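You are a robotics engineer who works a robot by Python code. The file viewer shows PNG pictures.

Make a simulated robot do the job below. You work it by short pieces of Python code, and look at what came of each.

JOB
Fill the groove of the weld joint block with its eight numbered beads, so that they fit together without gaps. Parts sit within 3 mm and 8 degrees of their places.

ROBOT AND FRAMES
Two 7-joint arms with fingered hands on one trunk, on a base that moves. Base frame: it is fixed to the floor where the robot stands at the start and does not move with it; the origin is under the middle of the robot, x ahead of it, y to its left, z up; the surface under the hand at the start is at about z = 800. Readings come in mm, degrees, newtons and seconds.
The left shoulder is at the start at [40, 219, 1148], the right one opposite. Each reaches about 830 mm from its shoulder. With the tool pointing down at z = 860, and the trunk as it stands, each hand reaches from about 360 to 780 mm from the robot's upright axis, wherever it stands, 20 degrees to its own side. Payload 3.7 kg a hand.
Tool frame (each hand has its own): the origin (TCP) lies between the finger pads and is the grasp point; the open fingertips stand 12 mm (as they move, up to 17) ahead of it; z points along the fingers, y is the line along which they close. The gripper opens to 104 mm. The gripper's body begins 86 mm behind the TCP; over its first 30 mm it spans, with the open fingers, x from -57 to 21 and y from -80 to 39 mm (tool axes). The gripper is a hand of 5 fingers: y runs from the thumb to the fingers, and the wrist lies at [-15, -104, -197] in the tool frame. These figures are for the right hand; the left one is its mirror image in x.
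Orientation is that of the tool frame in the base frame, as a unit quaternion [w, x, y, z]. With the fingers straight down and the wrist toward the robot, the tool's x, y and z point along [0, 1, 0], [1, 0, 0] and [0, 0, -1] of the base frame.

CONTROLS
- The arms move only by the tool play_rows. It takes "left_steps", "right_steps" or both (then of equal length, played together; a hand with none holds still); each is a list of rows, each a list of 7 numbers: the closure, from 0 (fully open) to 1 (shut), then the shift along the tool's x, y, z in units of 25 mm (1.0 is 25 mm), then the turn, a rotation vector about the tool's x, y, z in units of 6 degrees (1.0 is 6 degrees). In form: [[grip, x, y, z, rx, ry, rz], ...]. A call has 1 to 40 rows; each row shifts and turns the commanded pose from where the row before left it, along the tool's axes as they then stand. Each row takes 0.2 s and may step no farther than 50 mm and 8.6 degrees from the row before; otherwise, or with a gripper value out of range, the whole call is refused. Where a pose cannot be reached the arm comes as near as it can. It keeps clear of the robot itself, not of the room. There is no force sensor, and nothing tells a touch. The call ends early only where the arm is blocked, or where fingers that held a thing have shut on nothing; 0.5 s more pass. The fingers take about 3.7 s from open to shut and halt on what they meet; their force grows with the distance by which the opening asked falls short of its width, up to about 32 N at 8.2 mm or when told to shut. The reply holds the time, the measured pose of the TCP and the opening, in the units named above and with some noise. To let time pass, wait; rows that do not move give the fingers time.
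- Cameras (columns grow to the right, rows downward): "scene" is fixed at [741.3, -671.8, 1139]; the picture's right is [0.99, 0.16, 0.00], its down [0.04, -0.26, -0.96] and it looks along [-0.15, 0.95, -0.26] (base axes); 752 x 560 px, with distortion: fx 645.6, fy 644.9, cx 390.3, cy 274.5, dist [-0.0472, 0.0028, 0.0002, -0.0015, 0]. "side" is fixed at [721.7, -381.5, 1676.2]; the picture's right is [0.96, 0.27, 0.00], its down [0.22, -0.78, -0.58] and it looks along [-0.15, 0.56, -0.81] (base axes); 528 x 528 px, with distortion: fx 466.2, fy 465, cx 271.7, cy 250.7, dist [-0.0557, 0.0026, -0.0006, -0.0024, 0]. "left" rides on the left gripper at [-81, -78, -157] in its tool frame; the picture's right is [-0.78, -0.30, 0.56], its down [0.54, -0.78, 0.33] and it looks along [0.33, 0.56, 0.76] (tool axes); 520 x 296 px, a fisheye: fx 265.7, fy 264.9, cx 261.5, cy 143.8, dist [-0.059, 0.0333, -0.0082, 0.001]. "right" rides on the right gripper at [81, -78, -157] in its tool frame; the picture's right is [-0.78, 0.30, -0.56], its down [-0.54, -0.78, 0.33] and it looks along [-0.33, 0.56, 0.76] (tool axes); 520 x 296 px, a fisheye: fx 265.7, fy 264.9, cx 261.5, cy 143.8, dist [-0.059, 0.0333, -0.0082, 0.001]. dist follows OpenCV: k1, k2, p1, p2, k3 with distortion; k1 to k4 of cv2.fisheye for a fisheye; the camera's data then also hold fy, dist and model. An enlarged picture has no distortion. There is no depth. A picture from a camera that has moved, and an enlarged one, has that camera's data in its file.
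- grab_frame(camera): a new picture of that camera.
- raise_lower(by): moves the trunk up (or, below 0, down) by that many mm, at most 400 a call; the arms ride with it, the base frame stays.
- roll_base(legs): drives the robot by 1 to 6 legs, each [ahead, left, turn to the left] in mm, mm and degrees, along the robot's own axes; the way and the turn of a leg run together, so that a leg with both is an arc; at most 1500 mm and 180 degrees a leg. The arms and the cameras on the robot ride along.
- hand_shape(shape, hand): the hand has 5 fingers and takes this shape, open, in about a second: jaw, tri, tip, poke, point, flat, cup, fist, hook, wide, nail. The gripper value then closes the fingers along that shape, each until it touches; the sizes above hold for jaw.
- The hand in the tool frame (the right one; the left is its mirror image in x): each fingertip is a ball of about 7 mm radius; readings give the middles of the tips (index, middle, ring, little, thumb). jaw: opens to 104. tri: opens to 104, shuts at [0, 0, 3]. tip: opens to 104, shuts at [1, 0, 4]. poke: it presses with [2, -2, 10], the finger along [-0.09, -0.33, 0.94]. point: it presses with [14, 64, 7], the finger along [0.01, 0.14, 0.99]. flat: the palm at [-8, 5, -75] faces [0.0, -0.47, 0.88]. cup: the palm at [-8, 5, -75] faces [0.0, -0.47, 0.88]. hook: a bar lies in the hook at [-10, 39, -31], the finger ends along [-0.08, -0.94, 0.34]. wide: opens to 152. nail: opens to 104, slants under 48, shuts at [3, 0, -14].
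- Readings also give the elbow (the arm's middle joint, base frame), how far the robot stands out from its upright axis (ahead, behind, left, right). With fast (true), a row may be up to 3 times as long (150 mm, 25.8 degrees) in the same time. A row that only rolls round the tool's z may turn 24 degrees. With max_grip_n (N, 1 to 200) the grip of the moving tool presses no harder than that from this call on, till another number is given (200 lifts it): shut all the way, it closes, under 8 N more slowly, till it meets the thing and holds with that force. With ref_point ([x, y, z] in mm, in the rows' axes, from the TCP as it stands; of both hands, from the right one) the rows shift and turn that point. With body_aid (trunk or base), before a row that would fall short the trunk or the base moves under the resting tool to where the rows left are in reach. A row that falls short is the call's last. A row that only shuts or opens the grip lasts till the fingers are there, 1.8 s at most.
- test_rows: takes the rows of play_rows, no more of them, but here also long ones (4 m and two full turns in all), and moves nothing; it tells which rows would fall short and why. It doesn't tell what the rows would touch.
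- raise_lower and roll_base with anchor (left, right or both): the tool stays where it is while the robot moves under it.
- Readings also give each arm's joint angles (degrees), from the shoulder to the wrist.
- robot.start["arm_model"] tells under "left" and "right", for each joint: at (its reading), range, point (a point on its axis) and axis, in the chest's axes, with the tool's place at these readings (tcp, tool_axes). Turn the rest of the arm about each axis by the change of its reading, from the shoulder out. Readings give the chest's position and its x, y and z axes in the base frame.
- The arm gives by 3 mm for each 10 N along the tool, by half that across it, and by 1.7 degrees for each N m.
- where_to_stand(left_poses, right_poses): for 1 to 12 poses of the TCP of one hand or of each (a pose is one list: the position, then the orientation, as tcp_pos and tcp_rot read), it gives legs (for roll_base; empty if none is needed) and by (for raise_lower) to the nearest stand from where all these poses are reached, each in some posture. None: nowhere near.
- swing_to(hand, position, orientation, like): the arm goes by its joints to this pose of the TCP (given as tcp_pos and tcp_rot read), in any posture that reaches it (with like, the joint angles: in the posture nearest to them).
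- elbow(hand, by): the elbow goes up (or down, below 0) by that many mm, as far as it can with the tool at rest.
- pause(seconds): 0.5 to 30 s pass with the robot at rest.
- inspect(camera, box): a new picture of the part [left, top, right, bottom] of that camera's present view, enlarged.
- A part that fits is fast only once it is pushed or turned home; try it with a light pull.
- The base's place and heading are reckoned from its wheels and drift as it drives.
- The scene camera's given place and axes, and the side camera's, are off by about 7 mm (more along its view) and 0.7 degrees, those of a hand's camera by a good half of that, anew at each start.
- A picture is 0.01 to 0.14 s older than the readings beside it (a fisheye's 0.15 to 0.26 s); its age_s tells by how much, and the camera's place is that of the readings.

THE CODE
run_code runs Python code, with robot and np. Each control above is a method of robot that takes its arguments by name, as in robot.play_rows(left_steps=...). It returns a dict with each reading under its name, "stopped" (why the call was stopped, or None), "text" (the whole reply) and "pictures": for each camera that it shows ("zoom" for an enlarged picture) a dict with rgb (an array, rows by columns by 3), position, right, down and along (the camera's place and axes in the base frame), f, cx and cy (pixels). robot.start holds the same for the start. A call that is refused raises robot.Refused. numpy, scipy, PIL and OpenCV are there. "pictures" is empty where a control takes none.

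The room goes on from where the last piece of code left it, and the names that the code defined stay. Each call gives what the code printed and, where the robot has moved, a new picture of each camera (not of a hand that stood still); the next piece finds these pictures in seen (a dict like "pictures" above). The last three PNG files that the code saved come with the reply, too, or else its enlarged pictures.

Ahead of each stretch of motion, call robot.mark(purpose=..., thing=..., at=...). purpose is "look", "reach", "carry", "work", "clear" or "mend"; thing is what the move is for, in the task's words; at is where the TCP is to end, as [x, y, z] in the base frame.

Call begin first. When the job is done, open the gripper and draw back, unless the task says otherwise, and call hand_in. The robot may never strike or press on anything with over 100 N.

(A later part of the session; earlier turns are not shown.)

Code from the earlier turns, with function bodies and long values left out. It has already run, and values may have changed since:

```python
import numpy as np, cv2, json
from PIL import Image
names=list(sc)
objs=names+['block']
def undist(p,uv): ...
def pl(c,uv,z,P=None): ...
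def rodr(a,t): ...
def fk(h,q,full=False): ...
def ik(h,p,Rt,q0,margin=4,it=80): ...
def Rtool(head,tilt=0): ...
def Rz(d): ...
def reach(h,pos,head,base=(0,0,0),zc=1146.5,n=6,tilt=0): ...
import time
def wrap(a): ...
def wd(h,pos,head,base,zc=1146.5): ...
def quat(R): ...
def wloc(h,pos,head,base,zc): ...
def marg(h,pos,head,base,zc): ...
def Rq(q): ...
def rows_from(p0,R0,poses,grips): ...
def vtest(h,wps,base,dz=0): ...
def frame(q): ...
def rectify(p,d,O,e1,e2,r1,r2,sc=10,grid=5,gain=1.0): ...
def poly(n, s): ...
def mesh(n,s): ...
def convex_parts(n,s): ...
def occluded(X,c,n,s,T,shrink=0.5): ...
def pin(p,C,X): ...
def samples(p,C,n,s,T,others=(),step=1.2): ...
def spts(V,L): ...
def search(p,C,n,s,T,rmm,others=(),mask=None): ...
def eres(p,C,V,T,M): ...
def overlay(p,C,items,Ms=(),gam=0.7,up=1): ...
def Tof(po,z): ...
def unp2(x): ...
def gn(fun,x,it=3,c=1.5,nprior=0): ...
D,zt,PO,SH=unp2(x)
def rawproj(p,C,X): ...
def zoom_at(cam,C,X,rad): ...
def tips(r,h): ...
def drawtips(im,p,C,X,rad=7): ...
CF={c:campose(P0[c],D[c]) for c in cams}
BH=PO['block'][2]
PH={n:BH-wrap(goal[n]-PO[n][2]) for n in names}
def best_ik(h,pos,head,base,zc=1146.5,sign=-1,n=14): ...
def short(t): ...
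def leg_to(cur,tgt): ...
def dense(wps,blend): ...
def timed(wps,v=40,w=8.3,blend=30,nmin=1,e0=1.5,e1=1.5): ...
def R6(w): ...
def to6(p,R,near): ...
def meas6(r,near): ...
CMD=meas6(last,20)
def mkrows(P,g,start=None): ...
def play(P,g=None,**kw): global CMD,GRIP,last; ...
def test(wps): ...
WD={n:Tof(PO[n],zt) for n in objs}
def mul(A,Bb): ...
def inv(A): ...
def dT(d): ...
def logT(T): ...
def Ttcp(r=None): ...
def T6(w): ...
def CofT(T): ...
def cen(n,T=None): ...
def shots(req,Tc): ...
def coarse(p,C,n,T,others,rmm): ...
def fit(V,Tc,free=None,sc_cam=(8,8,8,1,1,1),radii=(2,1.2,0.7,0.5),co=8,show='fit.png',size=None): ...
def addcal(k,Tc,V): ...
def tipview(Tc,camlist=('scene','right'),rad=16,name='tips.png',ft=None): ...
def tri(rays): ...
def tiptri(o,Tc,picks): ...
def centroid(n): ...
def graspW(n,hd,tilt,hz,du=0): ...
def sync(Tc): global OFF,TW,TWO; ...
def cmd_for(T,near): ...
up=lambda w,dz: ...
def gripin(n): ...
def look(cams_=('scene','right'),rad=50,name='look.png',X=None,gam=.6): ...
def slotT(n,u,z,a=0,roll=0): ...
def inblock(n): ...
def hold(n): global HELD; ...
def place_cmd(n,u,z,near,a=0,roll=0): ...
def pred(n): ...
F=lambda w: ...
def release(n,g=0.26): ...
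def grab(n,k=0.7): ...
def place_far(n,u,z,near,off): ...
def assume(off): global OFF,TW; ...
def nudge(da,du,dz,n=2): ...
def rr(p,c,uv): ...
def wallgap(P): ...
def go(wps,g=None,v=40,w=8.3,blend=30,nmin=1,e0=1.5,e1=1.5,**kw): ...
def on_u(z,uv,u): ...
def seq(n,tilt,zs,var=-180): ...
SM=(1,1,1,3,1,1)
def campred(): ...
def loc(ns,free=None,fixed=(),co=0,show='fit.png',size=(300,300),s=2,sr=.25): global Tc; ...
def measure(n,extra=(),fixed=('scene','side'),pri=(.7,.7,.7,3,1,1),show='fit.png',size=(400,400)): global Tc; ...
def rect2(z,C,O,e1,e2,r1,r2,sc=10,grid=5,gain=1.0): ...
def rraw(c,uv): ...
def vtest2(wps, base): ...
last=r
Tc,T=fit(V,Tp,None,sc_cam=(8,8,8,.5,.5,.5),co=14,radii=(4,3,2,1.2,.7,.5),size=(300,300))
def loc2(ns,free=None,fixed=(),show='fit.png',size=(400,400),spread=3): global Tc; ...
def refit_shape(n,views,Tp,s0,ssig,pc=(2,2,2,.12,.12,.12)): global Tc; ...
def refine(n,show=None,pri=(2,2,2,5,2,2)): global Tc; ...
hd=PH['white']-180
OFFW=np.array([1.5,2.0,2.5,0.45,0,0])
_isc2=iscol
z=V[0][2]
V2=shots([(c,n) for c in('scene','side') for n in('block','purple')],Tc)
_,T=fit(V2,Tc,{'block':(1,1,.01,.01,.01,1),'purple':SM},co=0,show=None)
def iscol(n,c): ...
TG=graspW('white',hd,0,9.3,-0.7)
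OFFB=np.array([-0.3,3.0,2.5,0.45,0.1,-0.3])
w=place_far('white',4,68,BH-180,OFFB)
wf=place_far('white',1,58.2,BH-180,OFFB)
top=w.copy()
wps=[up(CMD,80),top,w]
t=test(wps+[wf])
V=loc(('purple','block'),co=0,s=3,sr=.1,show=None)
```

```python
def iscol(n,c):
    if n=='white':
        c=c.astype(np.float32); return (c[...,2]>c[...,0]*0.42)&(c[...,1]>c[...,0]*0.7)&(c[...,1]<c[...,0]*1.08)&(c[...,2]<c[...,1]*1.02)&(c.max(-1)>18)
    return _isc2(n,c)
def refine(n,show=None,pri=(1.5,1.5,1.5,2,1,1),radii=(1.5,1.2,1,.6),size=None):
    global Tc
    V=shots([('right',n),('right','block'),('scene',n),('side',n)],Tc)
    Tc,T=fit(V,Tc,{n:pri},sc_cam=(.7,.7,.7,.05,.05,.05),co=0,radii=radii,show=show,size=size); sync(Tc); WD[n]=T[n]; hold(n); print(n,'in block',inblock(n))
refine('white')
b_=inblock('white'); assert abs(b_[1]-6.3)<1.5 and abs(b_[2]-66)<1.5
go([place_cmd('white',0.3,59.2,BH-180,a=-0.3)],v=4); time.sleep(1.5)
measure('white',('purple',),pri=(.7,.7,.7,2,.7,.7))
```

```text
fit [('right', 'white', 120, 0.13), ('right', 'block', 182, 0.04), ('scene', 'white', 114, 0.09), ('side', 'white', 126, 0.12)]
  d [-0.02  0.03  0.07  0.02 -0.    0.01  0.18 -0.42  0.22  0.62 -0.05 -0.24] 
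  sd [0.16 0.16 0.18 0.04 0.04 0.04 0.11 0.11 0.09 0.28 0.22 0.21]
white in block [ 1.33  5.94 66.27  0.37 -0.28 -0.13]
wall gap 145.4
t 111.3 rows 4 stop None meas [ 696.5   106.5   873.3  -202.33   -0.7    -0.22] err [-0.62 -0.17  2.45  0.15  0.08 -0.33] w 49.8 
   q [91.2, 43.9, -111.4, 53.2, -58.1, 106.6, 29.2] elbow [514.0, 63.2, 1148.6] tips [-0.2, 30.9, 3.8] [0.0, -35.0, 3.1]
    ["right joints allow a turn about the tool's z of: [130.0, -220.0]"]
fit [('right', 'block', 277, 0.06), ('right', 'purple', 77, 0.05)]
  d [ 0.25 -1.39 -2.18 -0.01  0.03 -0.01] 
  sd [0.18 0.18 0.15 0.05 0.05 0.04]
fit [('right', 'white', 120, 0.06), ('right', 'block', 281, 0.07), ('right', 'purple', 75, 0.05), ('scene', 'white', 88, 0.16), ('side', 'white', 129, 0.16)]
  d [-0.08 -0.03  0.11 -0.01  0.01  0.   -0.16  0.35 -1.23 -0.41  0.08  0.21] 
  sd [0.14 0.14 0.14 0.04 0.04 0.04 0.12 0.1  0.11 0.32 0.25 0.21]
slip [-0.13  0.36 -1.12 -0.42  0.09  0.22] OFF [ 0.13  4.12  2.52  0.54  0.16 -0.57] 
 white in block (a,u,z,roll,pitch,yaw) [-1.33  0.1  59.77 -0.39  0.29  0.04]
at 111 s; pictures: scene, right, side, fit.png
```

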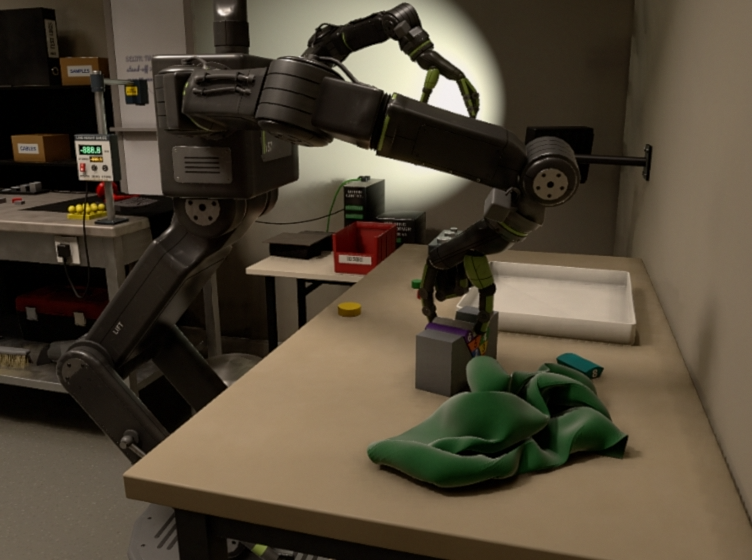

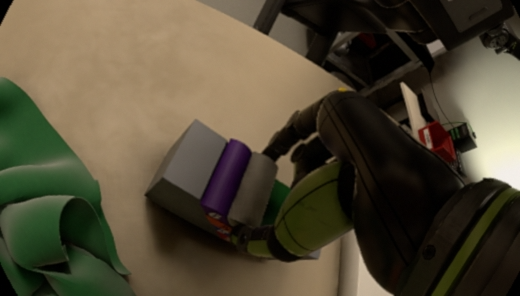

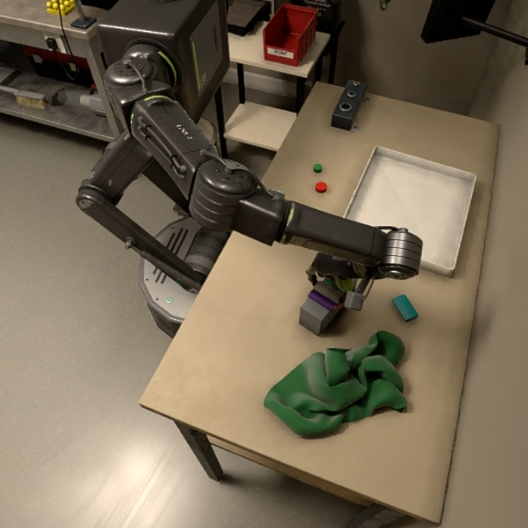

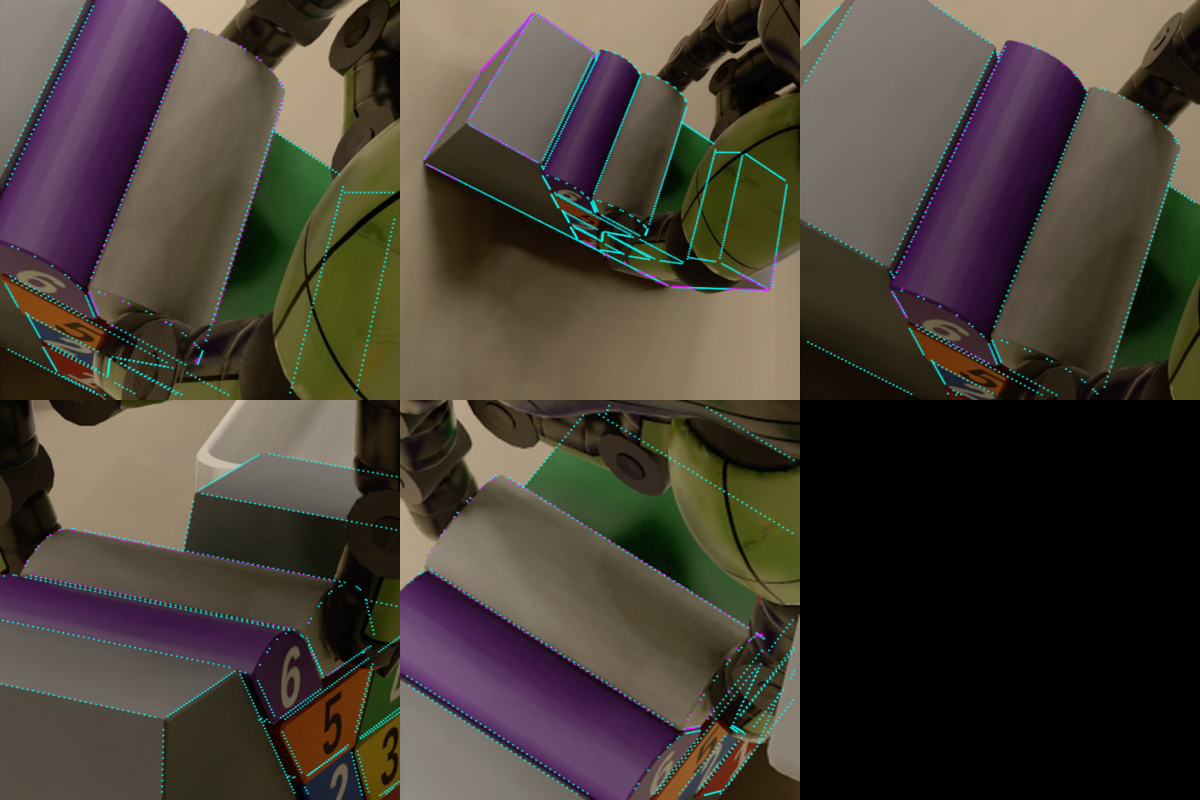

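```python
hold('white'); nudge(0.8,0.0,-1.8); time.sleep(1.2)
measure('white',(),pri=(.7,.7,.7,2,.7,.7),size=(330,330))
hd=PH['teal']-180
for tl in (-8,-4,0): s=[up(CMD,50)]+seq('teal',tl,868); print(tl,test(s),wallgap(timed([CMD]+s)))
```

```text
t 112.0 rows 2 stop None meas [ 698.1   105.1   870.5  -202.33   -0.7    -0.22] err [ 0.24 -1.26  1.45  0.15  0.08 -0.33] w 49.8 
   q [91.0, 43.6, -111.3, 52.7, -58.2, 106.6, 28.9] elbow [511.3, 61.7, 1146.5] tips [-0.2, 30.9, 3.8] [0.0, -35.0, 3.1]
    ["right joints allow a turn about the tool's z of: [130.0, -220.0]"]
fit [('right', 'block', 215, 0.26)]
  d [-0.53 -0.06  2.15  0.07 -0.15 -0.11] 
  sd [0.26 0.28 0.31 0.07 0.06 0.05]
fit [('right', 'white', 68, 0.05), ('right', 'block', 209, 0.2), ('scene', 'white', 3, 0.12), ('side', 'white', 31, 0.19)]
  d [-0.04  0.09  0.33  0.01 -0.02 -0.01 -0.07  0.12 -0.14 -0.25 -0.33 -0.07] 
  sd [0.18 0.2  0.22 0.05 0.04 0.04 0.26 0.28 0.35 1.28 0.43 0.35]
slip [ 0.03  0.06  0.21 -0.23 -0.32 -0.08] OFF [ 0.17  4.54 -3.1   0.75  0.28 -0.5 ] 
 white in block (a,u,z,roll,pitch,yaw) [-0.62  0.55 52.55 -0.75 -0.1   0.16]
-8 (15, 'ok') 57.839872979464445
-4 (15, 'ok') 68.5558922044869
0 (15, 'ok') 79.72835819400011
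at 112 s; pictures: scene, side, fit.png
```

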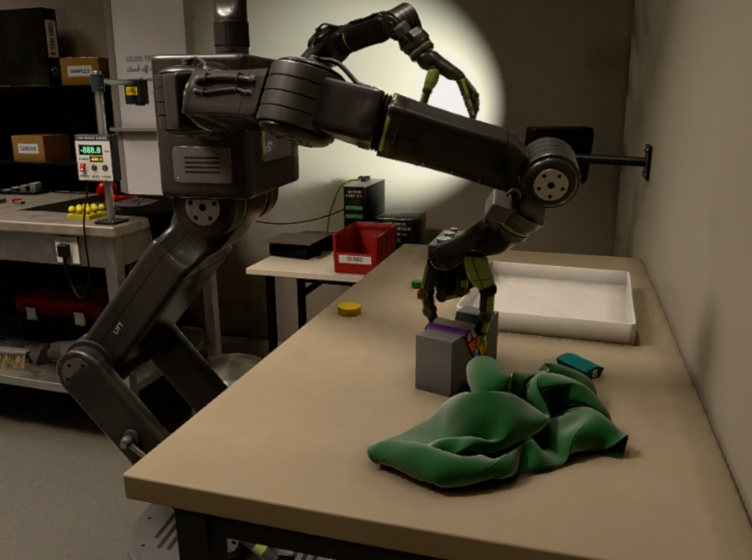

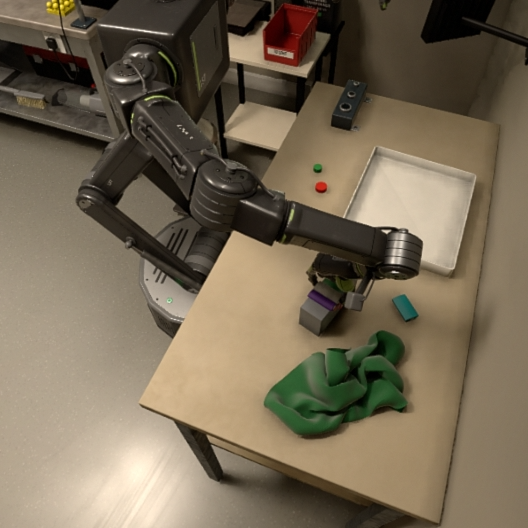

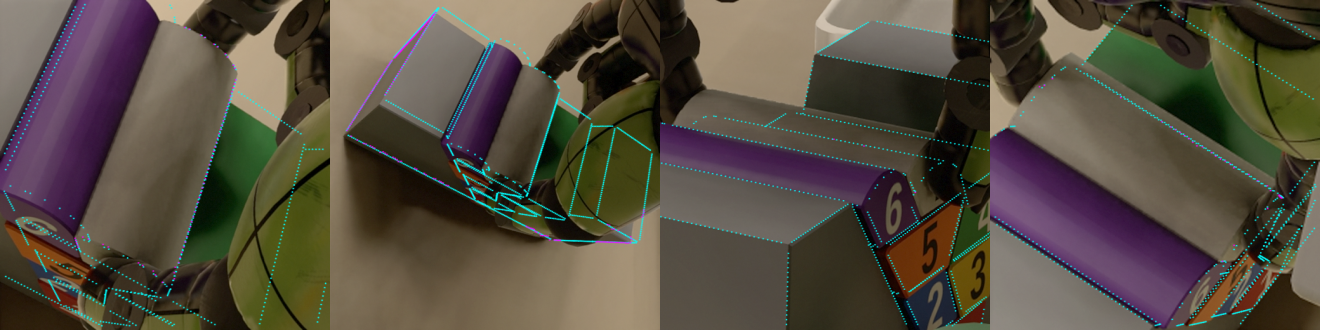

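```python
WR=np.array([0.2,5.2,1.0,0.4,0.08,-0.24]); assume(np.array([0.13,4.1,2.5,.54,.16,-.57]))
measure('white',('purple',),pri=(.7,.7,.7,2,.7,.7),size=(330,330))
```

```text
fit [('right', 'block', 263, 0.07), ('right', 'purple', 75, 0.32)]
  d [ 0.73 -0.77 -0.36  0.   -0.02 -0.01] 
  sd [0.19 0.18 0.16 0.05 0.05 0.04]
fit [('right', 'white', 118, 0.07), ('right', 'block', 261, 0.05), ('right', 'purple', 63, 0.36), ('scene', 'white', 68, 0.06), ('side', 'white', 132, 0.07)]
  d [-0.12 -0.05  0.21 -0.02  0.    0.    0.06 -0.04 -0.24 -1.24 -0.01  0.08] 
  sd [0.15 0.14 0.14 0.04 0.04 0.04 0.11 0.11 0.1  0.36 0.24 0.2 ]
slip [ 0.12 -0.04 -0.01 -1.24  0.01  0.1 ] OFF [-0.17  4.15  3.14  0.55  0.17 -0.54] 
 white in block (a,u,z,roll,pitch,yaw) [-0.69 -0.03 58.57 -1.64  0.26  0.14]
at 112 s; pictures: fit.png
```

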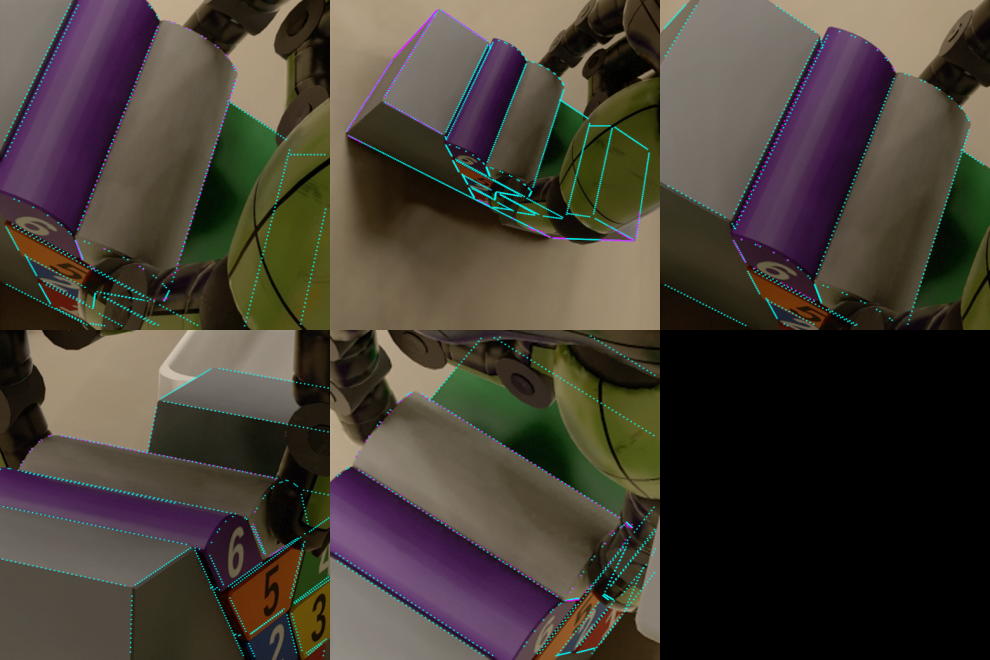

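```python
release('bead 7',0.28)
TG=graspW('teal',hd,-4,9,0); OFFW=np.array([-0.5,4.5,2.5,0.45,0,0]); w=to6(TG[1],TG[0],hd)-OFFW
robot.mark(purpose='reach',thing='bead 8',at=F(w))
top=CMD.copy(); top[2]=922
go([top,up(w,85),up(w,32)],blend=[18,22],e1=2.5); time.sleep(1.5); WR=np.array([-0.3,5,0.3,0.45,0,0.1])
V=loc2(('teal','block'),size=(330,330)); gripin('teal')
V2=shots([(c,n) for c in('scene','side') for n in('block','purple','white')],Tc)
_,T=fit(V2,Tc,{'block':(1,1,.01,.01,.01,1),'purple':SM,'white':SM},co=0,radii=(1.2,1,.7,.5),show=None)
for n in('block','purple','white'): WD[n]=T[n]
print(inblock('purple'),inblock('white'))
```

```text
t 113.3 rows 1 stop None meas [ 697.9   104.7   870.   -202.33   -0.7    -0.22] err [ 0.04 -1.66  0.95  0.15  0.08 -0.33] w 77.1 
   q [91.0, 43.6, -111.3, 52.6, -58.2, 106.6, 28.9] elbow [511.3, 61.7, 1146.5] tips [0.2, 45.0, 3.3] [-0.3, -45.8, 2.9]
    ["right joints allow a turn about the tool's z of: [130.0, -220.0]"]
wall gap 72.2
t 118.2 rows 22 stop None meas [860.1  144.   844.8  -53.24  -4.42   0.14] err [-0.19 -0.36  1.45 -0.17 -0.42  0.14] w 77.2 
   q [96.8, 30.8, -126.1, 65.6, -110.3, 67.3, -82.9] elbow [552.2, 119.2, 1169.6] tips [0.2, 45.0, 3.3] [-0.3, -45.8, 2.9]
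    ["right joints allow a turn about the tool's z of: [40.0, -60.0]"]
fit [('right', 'teal', 128, 0.07), ('right', 'block', 230, 0.07)]
  d [-0.8  -0.63 -1.04 -0.08  0.19 -0.02] 
  sd [0.21 0.2  0.15 0.05 0.05 0.04]
OFF [-0.99  4.56  2.14  0.17 -0.6   0.12] W-reading [-0.8   4.92  0.69  0.34 -0.17 -0.02]
pinch point in teal [ 0.36 -0.24 40.64] centroid [-0.64  7.83] y axis [-1.  0. -0.]
fit [('scene', 'block', 504, 0.03), ('scene', 'purple', 91, 0.04), ('scene', 'white', 81, 0.05), ('side', 'block', 488, 0.08), ('side', 'purple', 87, 0.05), ('side', 'white', 135, 0.03)]
  d [ 0.    0.    0.    0.    0.    0.   -0.    0.01 -0.   -0.   -0.   -0.01 -0.14 -0.21 -0.07 -0.39  0.14  0.09 -0.09  2.12 -0.74  1.23 -0.15  0.  ] 
  sd [8.   8.   8.   1.   1.   1.   0.03 0.04 0.01 0.01 0.01 0.02 0.1  0.22 0.11 0.65 0.29 0.31 0.12 0.15 0.1  0.44 0.23 0.24]
[ -0.89 -20.87  58.21   0.07   0.04  -0.18] [-0.79  2.06 57.78 -0.41  0.12  0.15]
at 118 s; pictures: scene, right, side, fit.png
```

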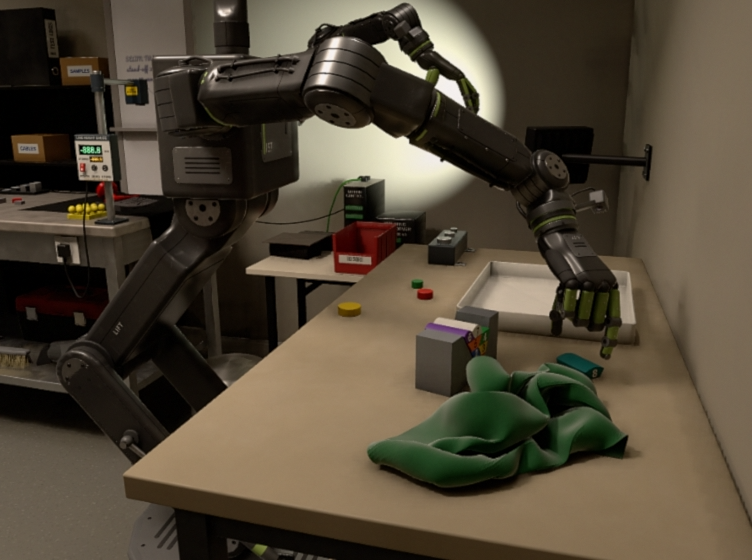

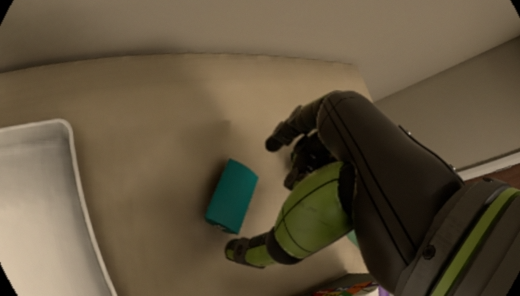

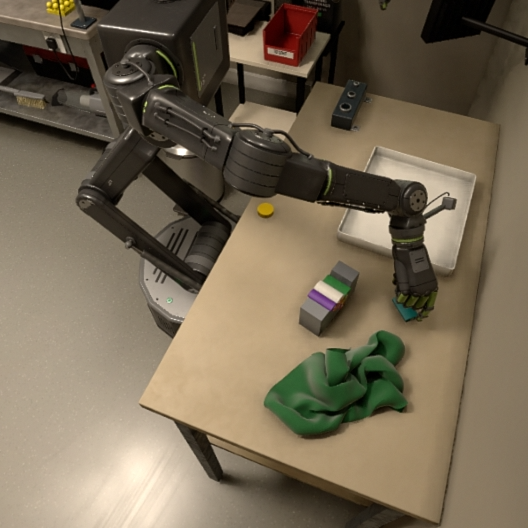

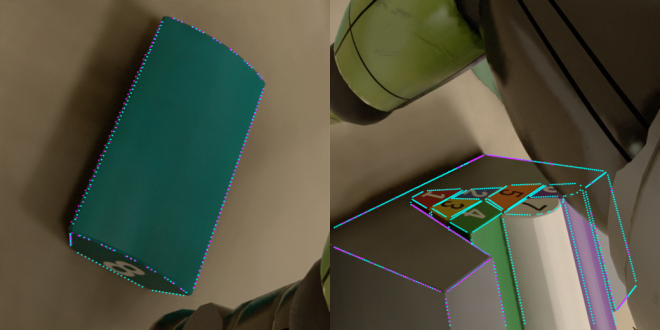

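```python
WR=to6(TW[1],TW[0],CMD[3])-meas6(last,CMD[3])
TG=graspW('teal',hd,-4,9.4,0); w=cmd_for(TG,hd); print(w); assert 808<w[2]<814
go([w],v=12); time.sleep(1.5)
V=loc(('teal',),s=1.2,sr=.12,show=None); gripin('teal'); look()
```

```text
[860.78 144.29 812.11 -52.8   -3.4   -0.12]
wall gap 98.2
t 119.4 rows 4 stop None meas [861.8  143.3  813.   -52.87  -4.13  -0.06] err [ 1.02 -0.99  0.89 -0.08 -0.73  0.05] w 77.2 
   q [91.3, 30.6, -122.8, 63.1, -114.6, 65.8, -82.0] elbow [554.6, 125.1, 1143.6] tips [0.2, 45.0, 3.3] [-0.3, -45.8, 2.9]
    ["right joints allow a turn about the tool's z of: [40.0, -60.0]"]
fit [('right', 'teal', 100, 0.11)]
  d [ 0.07  2.9   1.94 -0.06 -0.04  0.02] 
  sd [0.38 0.41 0.62 0.11 0.11 0.11]
OFF [-2.52  3.55 -0.78  0.22 -0.88  0.09] W-reading [-3.55  4.54 -1.68  0.3  -0.15  0.04]
pinch point in teal [0.12 1.22 6.47] centroid [-0.64  7.83] y axis [-1. -0.  0.]
at 119 s; pictures: scene, right, side, look.png
```

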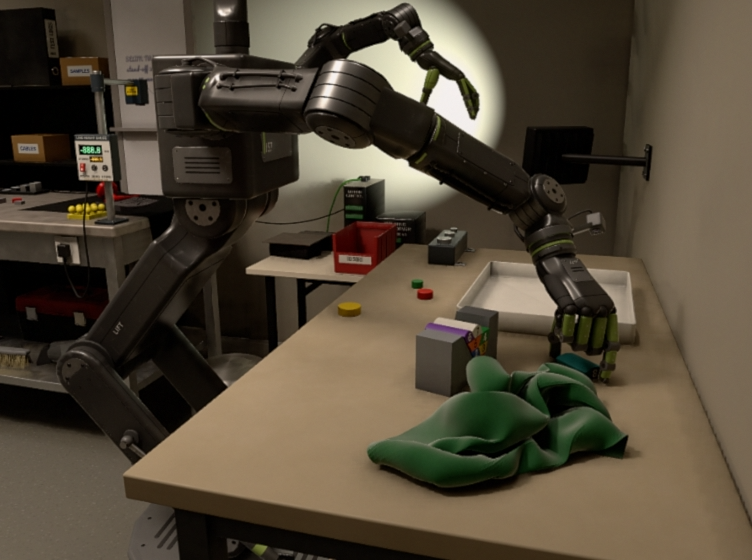

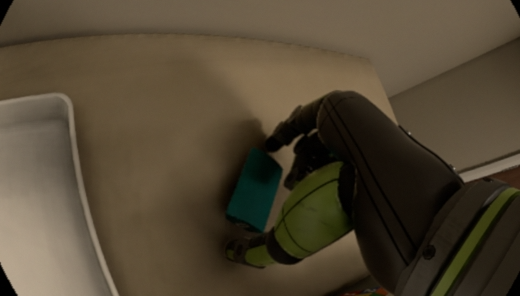

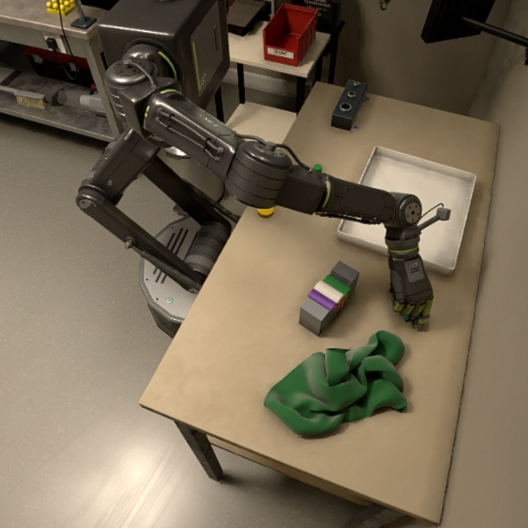

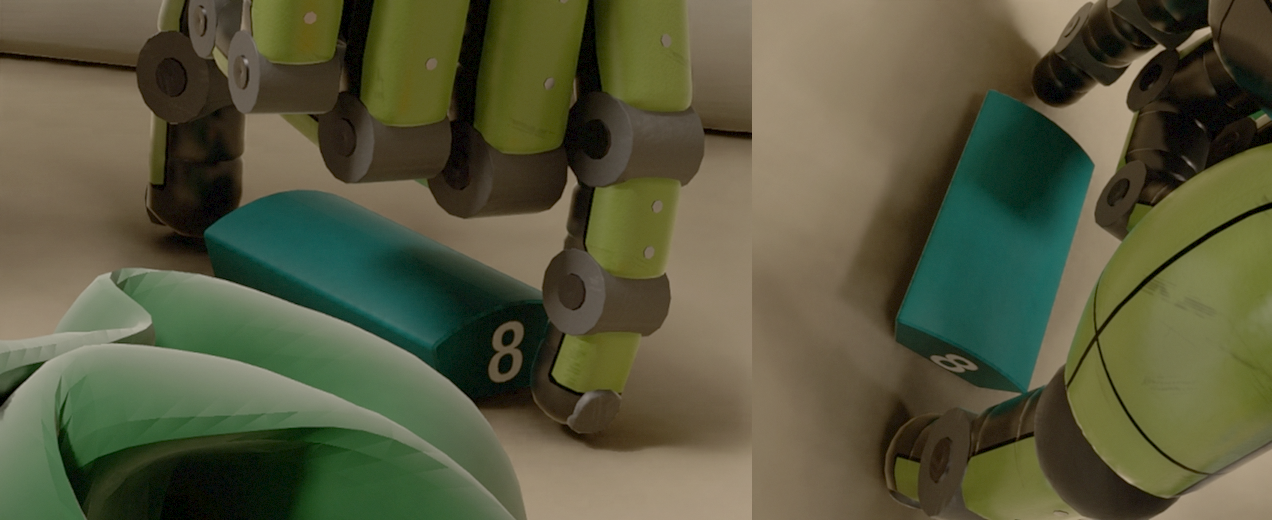

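```python
grab('teal',0.4); time.sleep(0.8); WR=np.array([-2.2,4.7,-0.5,0.33,-0.1,0.0])
V=loc(('teal',),{'teal':(2,1,1,2,1,1)},[('scene','teal')],s=1,sr=.1,show=None); gripin('teal'); hold('teal')
assert 48<last['right_width']<54
OFFB=np.array([0.3,4.0,2.5,0.5,0.1,-0.4])
w=place_far('teal',23,70,BH-180,OFFB); wf=place_far('teal',24,58.2,BH-180,OFFB); print(w)
robot.mark(purpose='carry',thing='bead 8',at=F(wf))
top=w.copy(); top[2]=922
wps=[up(CMD,90),top,w]
t=test(wps+[wf]); print(t); assert t[1]=='ok'
go(wps,blend=[25,18],v=38,e1=3); time.sleep(1.5); assume(OFFB); WR=np.array([0.0,5.2,0.5,0.42,0.05,-0.22])
pred('teal'); V=loc(('purple','block'),co=0,s=2,sr=.1,show=None); WR=to6(TW[1],TW[0],CMD[3])-meas6(last,CMD[3])
measure('teal',('purple',),pri=(1.5,1.5,1.5,3,2,2))
```

```text
t 121.5 rows 2 stop None meas [860.3  143.   813.6  -52.87  -4.13  -0.06] err [-1.09 -1.69  0.32 -0.08 -0.73  0.05] w 50.1 
   q [91.4, 30.6, -122.8, 63.1, -114.5, 65.8, -82.0] elbow [557.0, 122.0, 1140.4] tips [-1.4, 31.6, 4.4] [0.8, -34.4, 3.4]
    ["right joints allow a turn about the tool's z of: [40.0, -60.0]"]
fit [('right', 'teal', 102, 0.02), ('scene', 'teal', 85, 0.06)]
  d [-0.77 -0.06 -0.42  0.01 -0.02  0.01  0.7   1.33 -0.01  1.76 -0.18 -0.45] 
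  sd [0.73 0.45 0.65 0.1  0.1  0.1  0.57 0.54 0.31 0.34 0.24 0.22]
OFF [-2.88  3.84 -0.36  0.26 -0.81  0.06] W-reading [-1.79  5.54 -0.68  0.33 -0.08  0.  ]
pinch point in teal [-0.16 -0.49  8.09] centroid [-0.64  7.83] y axis [-1.   -0.01  0.  ]
[ 709.6   131.91  880.43 -202.31   -2.55    0.15]
(8, 'ok')
wall gap 67.5
t 126.6 rows 23 stop None meas [ 711.8   132.    882.1  -202.33   -2.38   -0.06] err [ 2.2   0.09  1.67 -0.02  0.17 -0.21] w 50.0 
   q [93.0, 40.3, -113.8, 51.5, -53.8, 105.8, 29.9] elbow [526.3, 77.1, 1154.5] tips [0.9, 30.8, 4.0] [0.8, -34.4, 3.4]
    ["right joints allow a turn about the tool's z of: [130.0, -220.0]"]
fit [('right', 'purple', 81, 0.09), ('right', 'block', 200, 0.08)]
  d [ 0.15  0.06  0.31  0.06 -0.04  0.12] 
  sd [0.25 0.24 0.25 0.06 0.07 0.06]
OFF [ 1.96  5.41  1.93  0.36  0.33 -0.5 ] W-reading [-0.24  5.32  0.26  0.38  0.16 -0.28]
fit [('right', 'block', 219, 0.07), ('right', 'purple', 81, 0.08)]
  d [-0.03  0.23  0.06  0.05  0.01  0.07] 
  sd [0.2  0.19 0.23 0.05 0.06 0.05]
fit [('right', 'teal', 106, 0.06), ('right', 'block', 216, 0.07), ('right', 'purple', 81, 0.07), ('scene', 'teal', 51, 0.1), ('side', 'teal', 119, 0.07)]
  d [ 0.01  0.07 -0.05  0.01  0.01  0.02  0.89  0.39 -0.47  0.3  -0.62  1.08] 
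  sd [0.15 0.15 0.14 0.04 0.04 0.04 0.13 0.11 0.16 0.29 0.36 0.25]
slip [ 0.86  0.38 -0.5   0.31 -0.64  1.09] OFF [ 2.02  5.43  1.86  0.32  0.39 -0.59] 
 teal in block (a,u,z,roll,pitch,yaw) [ 1.86 25.29 68.85  0.03 -0.46  0.92]
at 127 s; pictures: scene, right, side, fit.png
```

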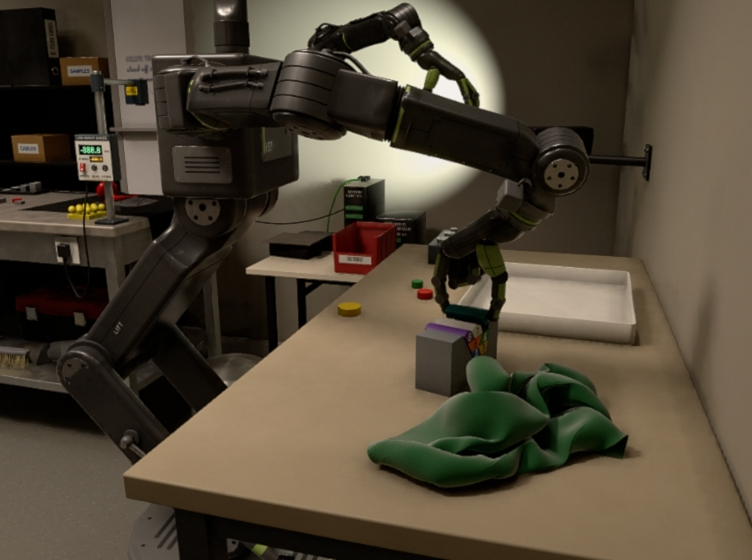

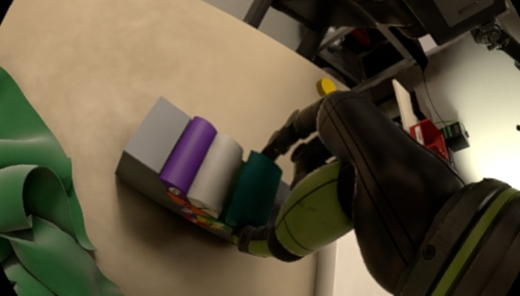

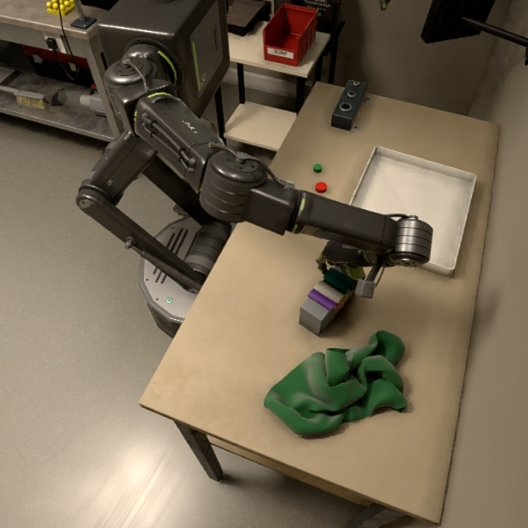

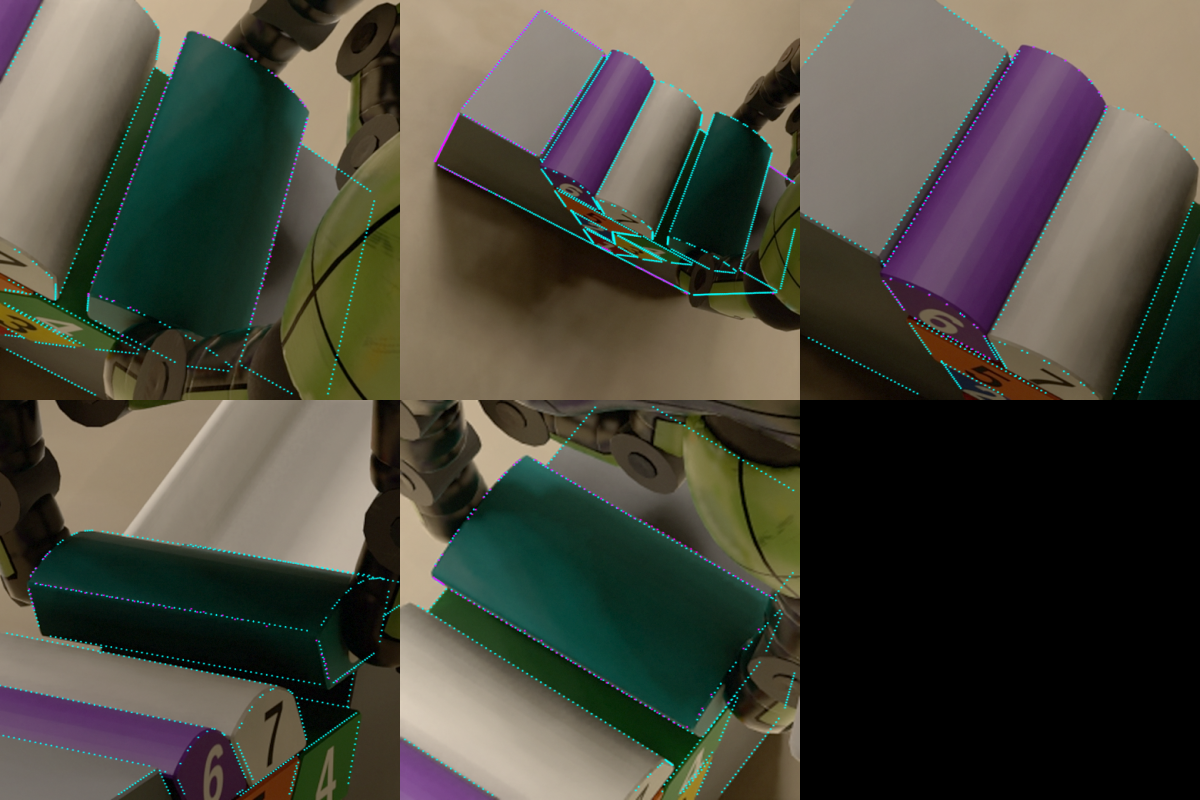

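```python
hold('teal')
go([place_cmd('teal',23.8,62,BH-180,a=0.3),place_cmd('teal',23.9,58.0,BH-180,a=0.3)],v=3.5,blend=2); time.sleep(1.5)
measure('teal',('purple',),pri=(.7,.7,.7,2,.7,.7),size=(330,330))
```

```text
wall gap 139.0
t 127.8 rows 5 stop None meas [ 708.3   129.8   872.   -203.16   -2.29   -0.14] err [ 0.59 -1.42  2.41  0.08  0.24  0.17] w 50.0 
   q [91.9, 40.8, -113.8, 51.7, -53.9, 104.6, 30.0] elbow [524.1, 76.2, 1150.1] tips [1.3, 31.7, 4.8] [0.8, -34.4, 3.4]
    ["right joints allow a turn about the tool's z of: [130.0, -210.0]"]
fit [('right', 'block', 175, 0.08), ('right', 'purple', 80, 0.55)]
  d [ 0.42  0.68 -0.18 -0.   -0.01  0.  ] 
  sd [0.23 0.2  0.26 0.06 0.06 0.05]
fit [('right', 'teal', 84, 0.04), ('right', 'block', 177, 0.07), ('right', 'purple', 33, 0.16), ('scene', 'teal', 11, 0.08), ('side', 'teal', 86, 0.07)]
  d [-0.03  0.   -0.02  0.    0.01 -0.   -0.24  0.14  0.15  1.16 -0.33 -0.62] 
  sd [0.16 0.14 0.15 0.04 0.04 0.04 0.17 0.19 0.28 0.39 0.36 0.26]
slip [-0.23  0.16  0.14  1.15 -0.33 -0.62] OFF [ 1.05  4.25  2.83  0.45  0.4  -0.12] 
 teal in block (a,u,z,roll,pitch,yaw) [-0.29 22.61 59.12  1.14 -0.8  -0.48]
at 128 s; pictures: scene, right, side, fit.png
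```

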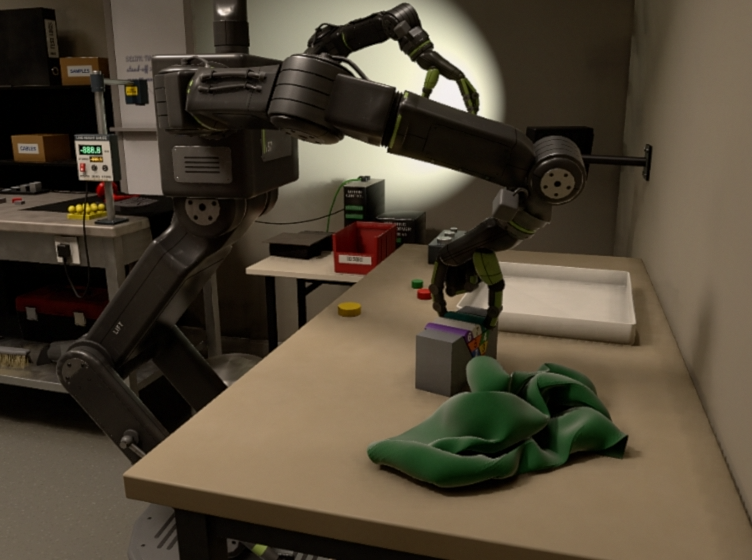

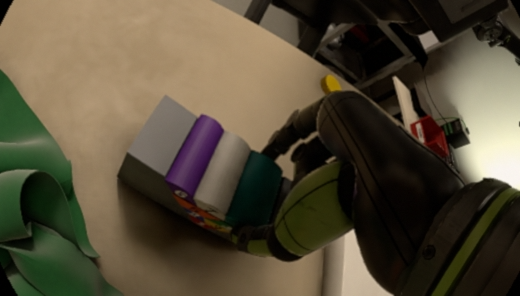

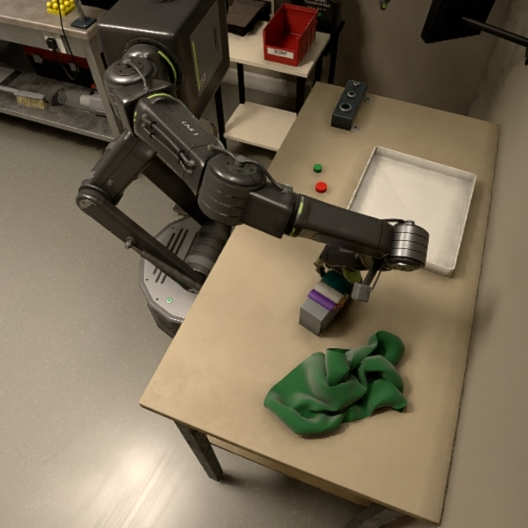

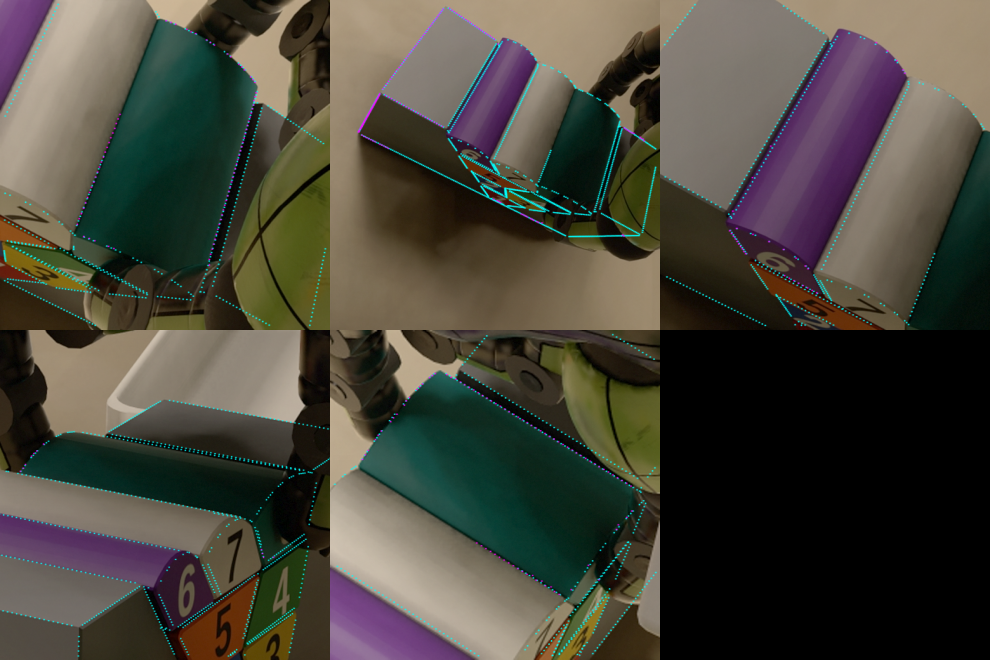

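```python
hold('teal'); WD['white']=slotT('white',0.4,58.1,-0.8); WD['purple']=slotT('purple',-21.5,58.3,-0.9)
nudge(0.1,1.5,-1.0); time.sleep(1.2)
measure('teal',(),pri=(.7,.7,.7,2,.7,.7),size=(400,400))
```

```text
t 128.4 rows 2 stop None meas [ 707.5   130.7   871.5  -203.16   -2.13   -0.11] err [-0.88 -1.87  2.91  0.07  0.39  0.2 ] w 50.0 
   q [91.9, 40.8, -113.8, 51.9, -53.9, 104.4, 30.2] elbow [524.1, 76.2, 1150.1] tips [1.2, 30.8, 4.0] [0.8, -34.4, 3.4]
    ["right joints allow a turn about the tool's z of: [130.0, -210.0]"]
fit [('right', 'block', 166, 0.05)]
  d [-0.45  1.05 -0.59 -0.    0.04 -0.05] 
  sd [0.24 0.21 0.28 0.06 0.06 0.06]
fit [('right', 'teal', 103, 0.05), ('right', 'block', 165, 0.08), ('scene', 'teal', 16, 0.14), ('side', 'teal', 113, 0.08)]
  d [ 0.36 -0.02 -0.8  -0.    0.02 -0.01  0.06  0.43  0.43  0.86 -0.01  0.02] 
  sd [0.16 0.15 0.16 0.05 0.04 0.04 0.16 0.19 0.27 0.33 0.36 0.23]
slip [-0.25  0.37 -0.42  0.83 -0.02  0.02] OFF [ 0.38  3.03  3.96  0.48  0.47 -0.09] 
 teal in block (a,u,z,roll,pitch,yaw) [-0.58 23.09 58.83  1.9  -0.85 -0.43]
at 128 s; pictures: scene, side, fit.png
```

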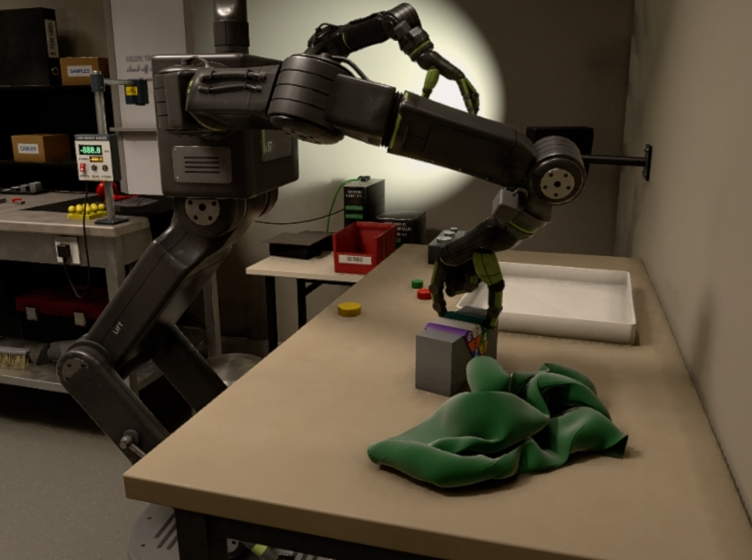

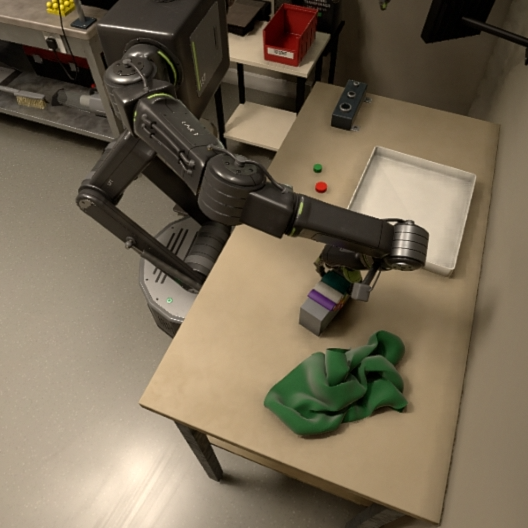

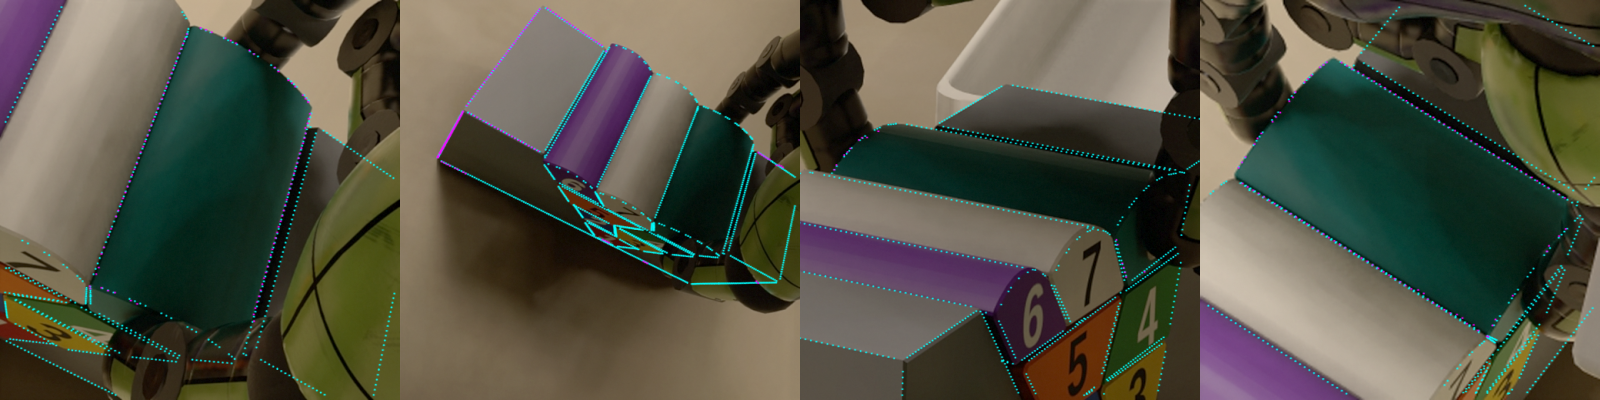

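```python
top=CMD.copy(); top[2]=935; end=np.array([640,170,1010,CMD[3]+20,0,0])
t=test([top,end]); print(t); assert t[1]=='ok'
robot.mark(purpose='clear',thing='bead 8',at=F(end)); play([CMD],0.26)
P=timed([CMD,top,end],34,8.3,25); play(P,[0.26]*2+[0.0]*(len(P)-2)); time.sleep(1.5)
WD['teal']=slotT('teal',23.6,58.3,-0.5)
V2=shots([(c,n) for c in('scene','side') for n in objs],Tc)
fr={n:(1,1,.7,2,1,1) for n in names}; fr['block']=(1,1,.01,.01,.01,1)
_,T=fit(V2,Tc,fr,co=0,radii=(1.2,1,.7,.5),show=None)
for n in objs: WD[n]=T[n]
for n in names: print(n,inblock(n))
print('block moved',logT(mul(inv(Tof(PO['block'],zt)),WD['block'])))
zs=[zoom_at(c,CF[c],cen('block')+[0,0,12],62) for c in('scene','side')]
Image.fromarray(np.hstack([(255*(z['rgb'][:528]/255)**.65).astype(np.uint8) for z in zs])).save('final.png')
Rb,tb=WD['block']; z=zoom_at('scene',CF['scene'],tb+Rb@[28,0,45],38)
Image.fromarray(rect2(z,CF['scene'],tb+27.6*Rb[:,0],Rb[:,1],Rb[:,2],(-50,50),(5,80),8,0,1.8)).save('face.png')
```

```text
(2, 'ok')
t 129.7 rows 1 stop None meas [ 707.6   130.9   871.3  -203.16   -2.29   -0.14] err [-0.78 -1.67  2.71  0.08  0.24  0.17] w 80.3 
   q [91.9, 40.8, -113.7, 51.9, -53.8, 104.5, 30.2] elbow [526.2, 76.3, 1149.5] tips [0.3, 45.9, 4.0] [-0.1, -46.3, 2.5]
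    ["right joints allow a turn about the tool's z of: [130.0, -210.0]"]
t 131.6 rows 7 stop None meas [ 641.    169.8  1011.3  -183.16    0.16    0.  ] err [ 1.   -0.2   1.3   0.07  0.16  0.  ] w 98.2 
   q [114.7, 47.1, -117.3, 82.7, -51.2, 114.5, 37.1] elbow [481.8, 47.2, 1235.9] tips [-0.5, 59.5, 1.9] [-0.2, -60.4, 0.4]
    ["right joints allow a turn about the tool's z of: [130.0, -210.0]"]
fit [('scene', 'red', 4, 0.05), ('scene', 'blue', 23, 0.03), ('scene', 'yellow', 46, 0.06), ('scene', 'green', 51, 0.04), ('scene', 'orange', 67, 0.04), ('scene', 'purple', 100, 0.06), ('scene', 'white', 98, 0.05), ('scene', 'teal', 102, 0.08), ('scene', 'block', 444, 0.04), ('side', 'red', 35, 0.02), ('side', 'blue', 5, 0.05), ('side', 'yellow', 31, 0.04), ('side', 'green', 18, 0.4), ('side', 'orange', 66, 0.04), ('side', 'purple', 84, 0.04), ('side', 'white', 145, 0.06), ('side', 'teal', 128, 0.05), ('side', 'block', 442, 0.08)]
  d [ 0.    0.    0.    0.    0.    0.   -0.14 -0.04  0.02 -0.26 -0.11  0.17 -0.19 -0.02 -0.02 -0.19  0.06 -0.17  0.08  0.26 -0.45 -0.92 -0.45  0.94  0.1  -0.06
 -0.32  0.09  0.8   0.42  0.03  0.43 -0.67 -0.33  0.75  0.5  -0.03 -0.32  0.03 -1.75  0.15 -0.06 -0.09  0.18 -0.15 -2.13  0.15  0.09 -0.52  0.29 -0.1   2.65
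 -0.15 -0.13  0.   -0.   -0.   -0.   -0.   -0.01] 
  sd [8.   8.   8.   1.   1.   1.   0.23 0.5  0.56 1.4  0.72 0.67 0.22 0.42 0.45 1.11 0.86 0.72 0.14 0.4  0.37 1.   0.6  0.49 0.24 0.61 0.33 1.03 0.61 0.77 0.11
 0.31 0.26 0.65 0.45 0.3  0.1  0.19 0.1  0.54 0.27 0.3  0.1  0.13 0.1  0.42 0.22 0.24 0.13 0.16 0.13 0.36 0.25 0.26 0.03 0.05 0.01 0.01 0.01 0.02]
red [-0.5  11.15 11.99  1.29  0.04  0.34]
blue [-0.8   0.45 28.89 -0.58 -0.13 -0.32]
yellow [-0.01 16.13 29.05  0.35  0.22  0.04]
green [-0.02 15.41 43.49  0.29  0.68  0.39]
orange [-0.09 -9.53 43.19  0.62  0.02  0.18]
purple [ -0.93 -21.82  58.33  -1.75   0.15  -0.05]
white [-0.9   0.58 57.95 -2.13  0.15  0.09]
teal [-1.02 23.89 58.2   2.65 -0.15 -0.12]
block moved [-0.04 -0.   -0.01 -0.01 -0.01  0.01]
at 132 s; pictures: scene, right, side, final.png, face.png
```

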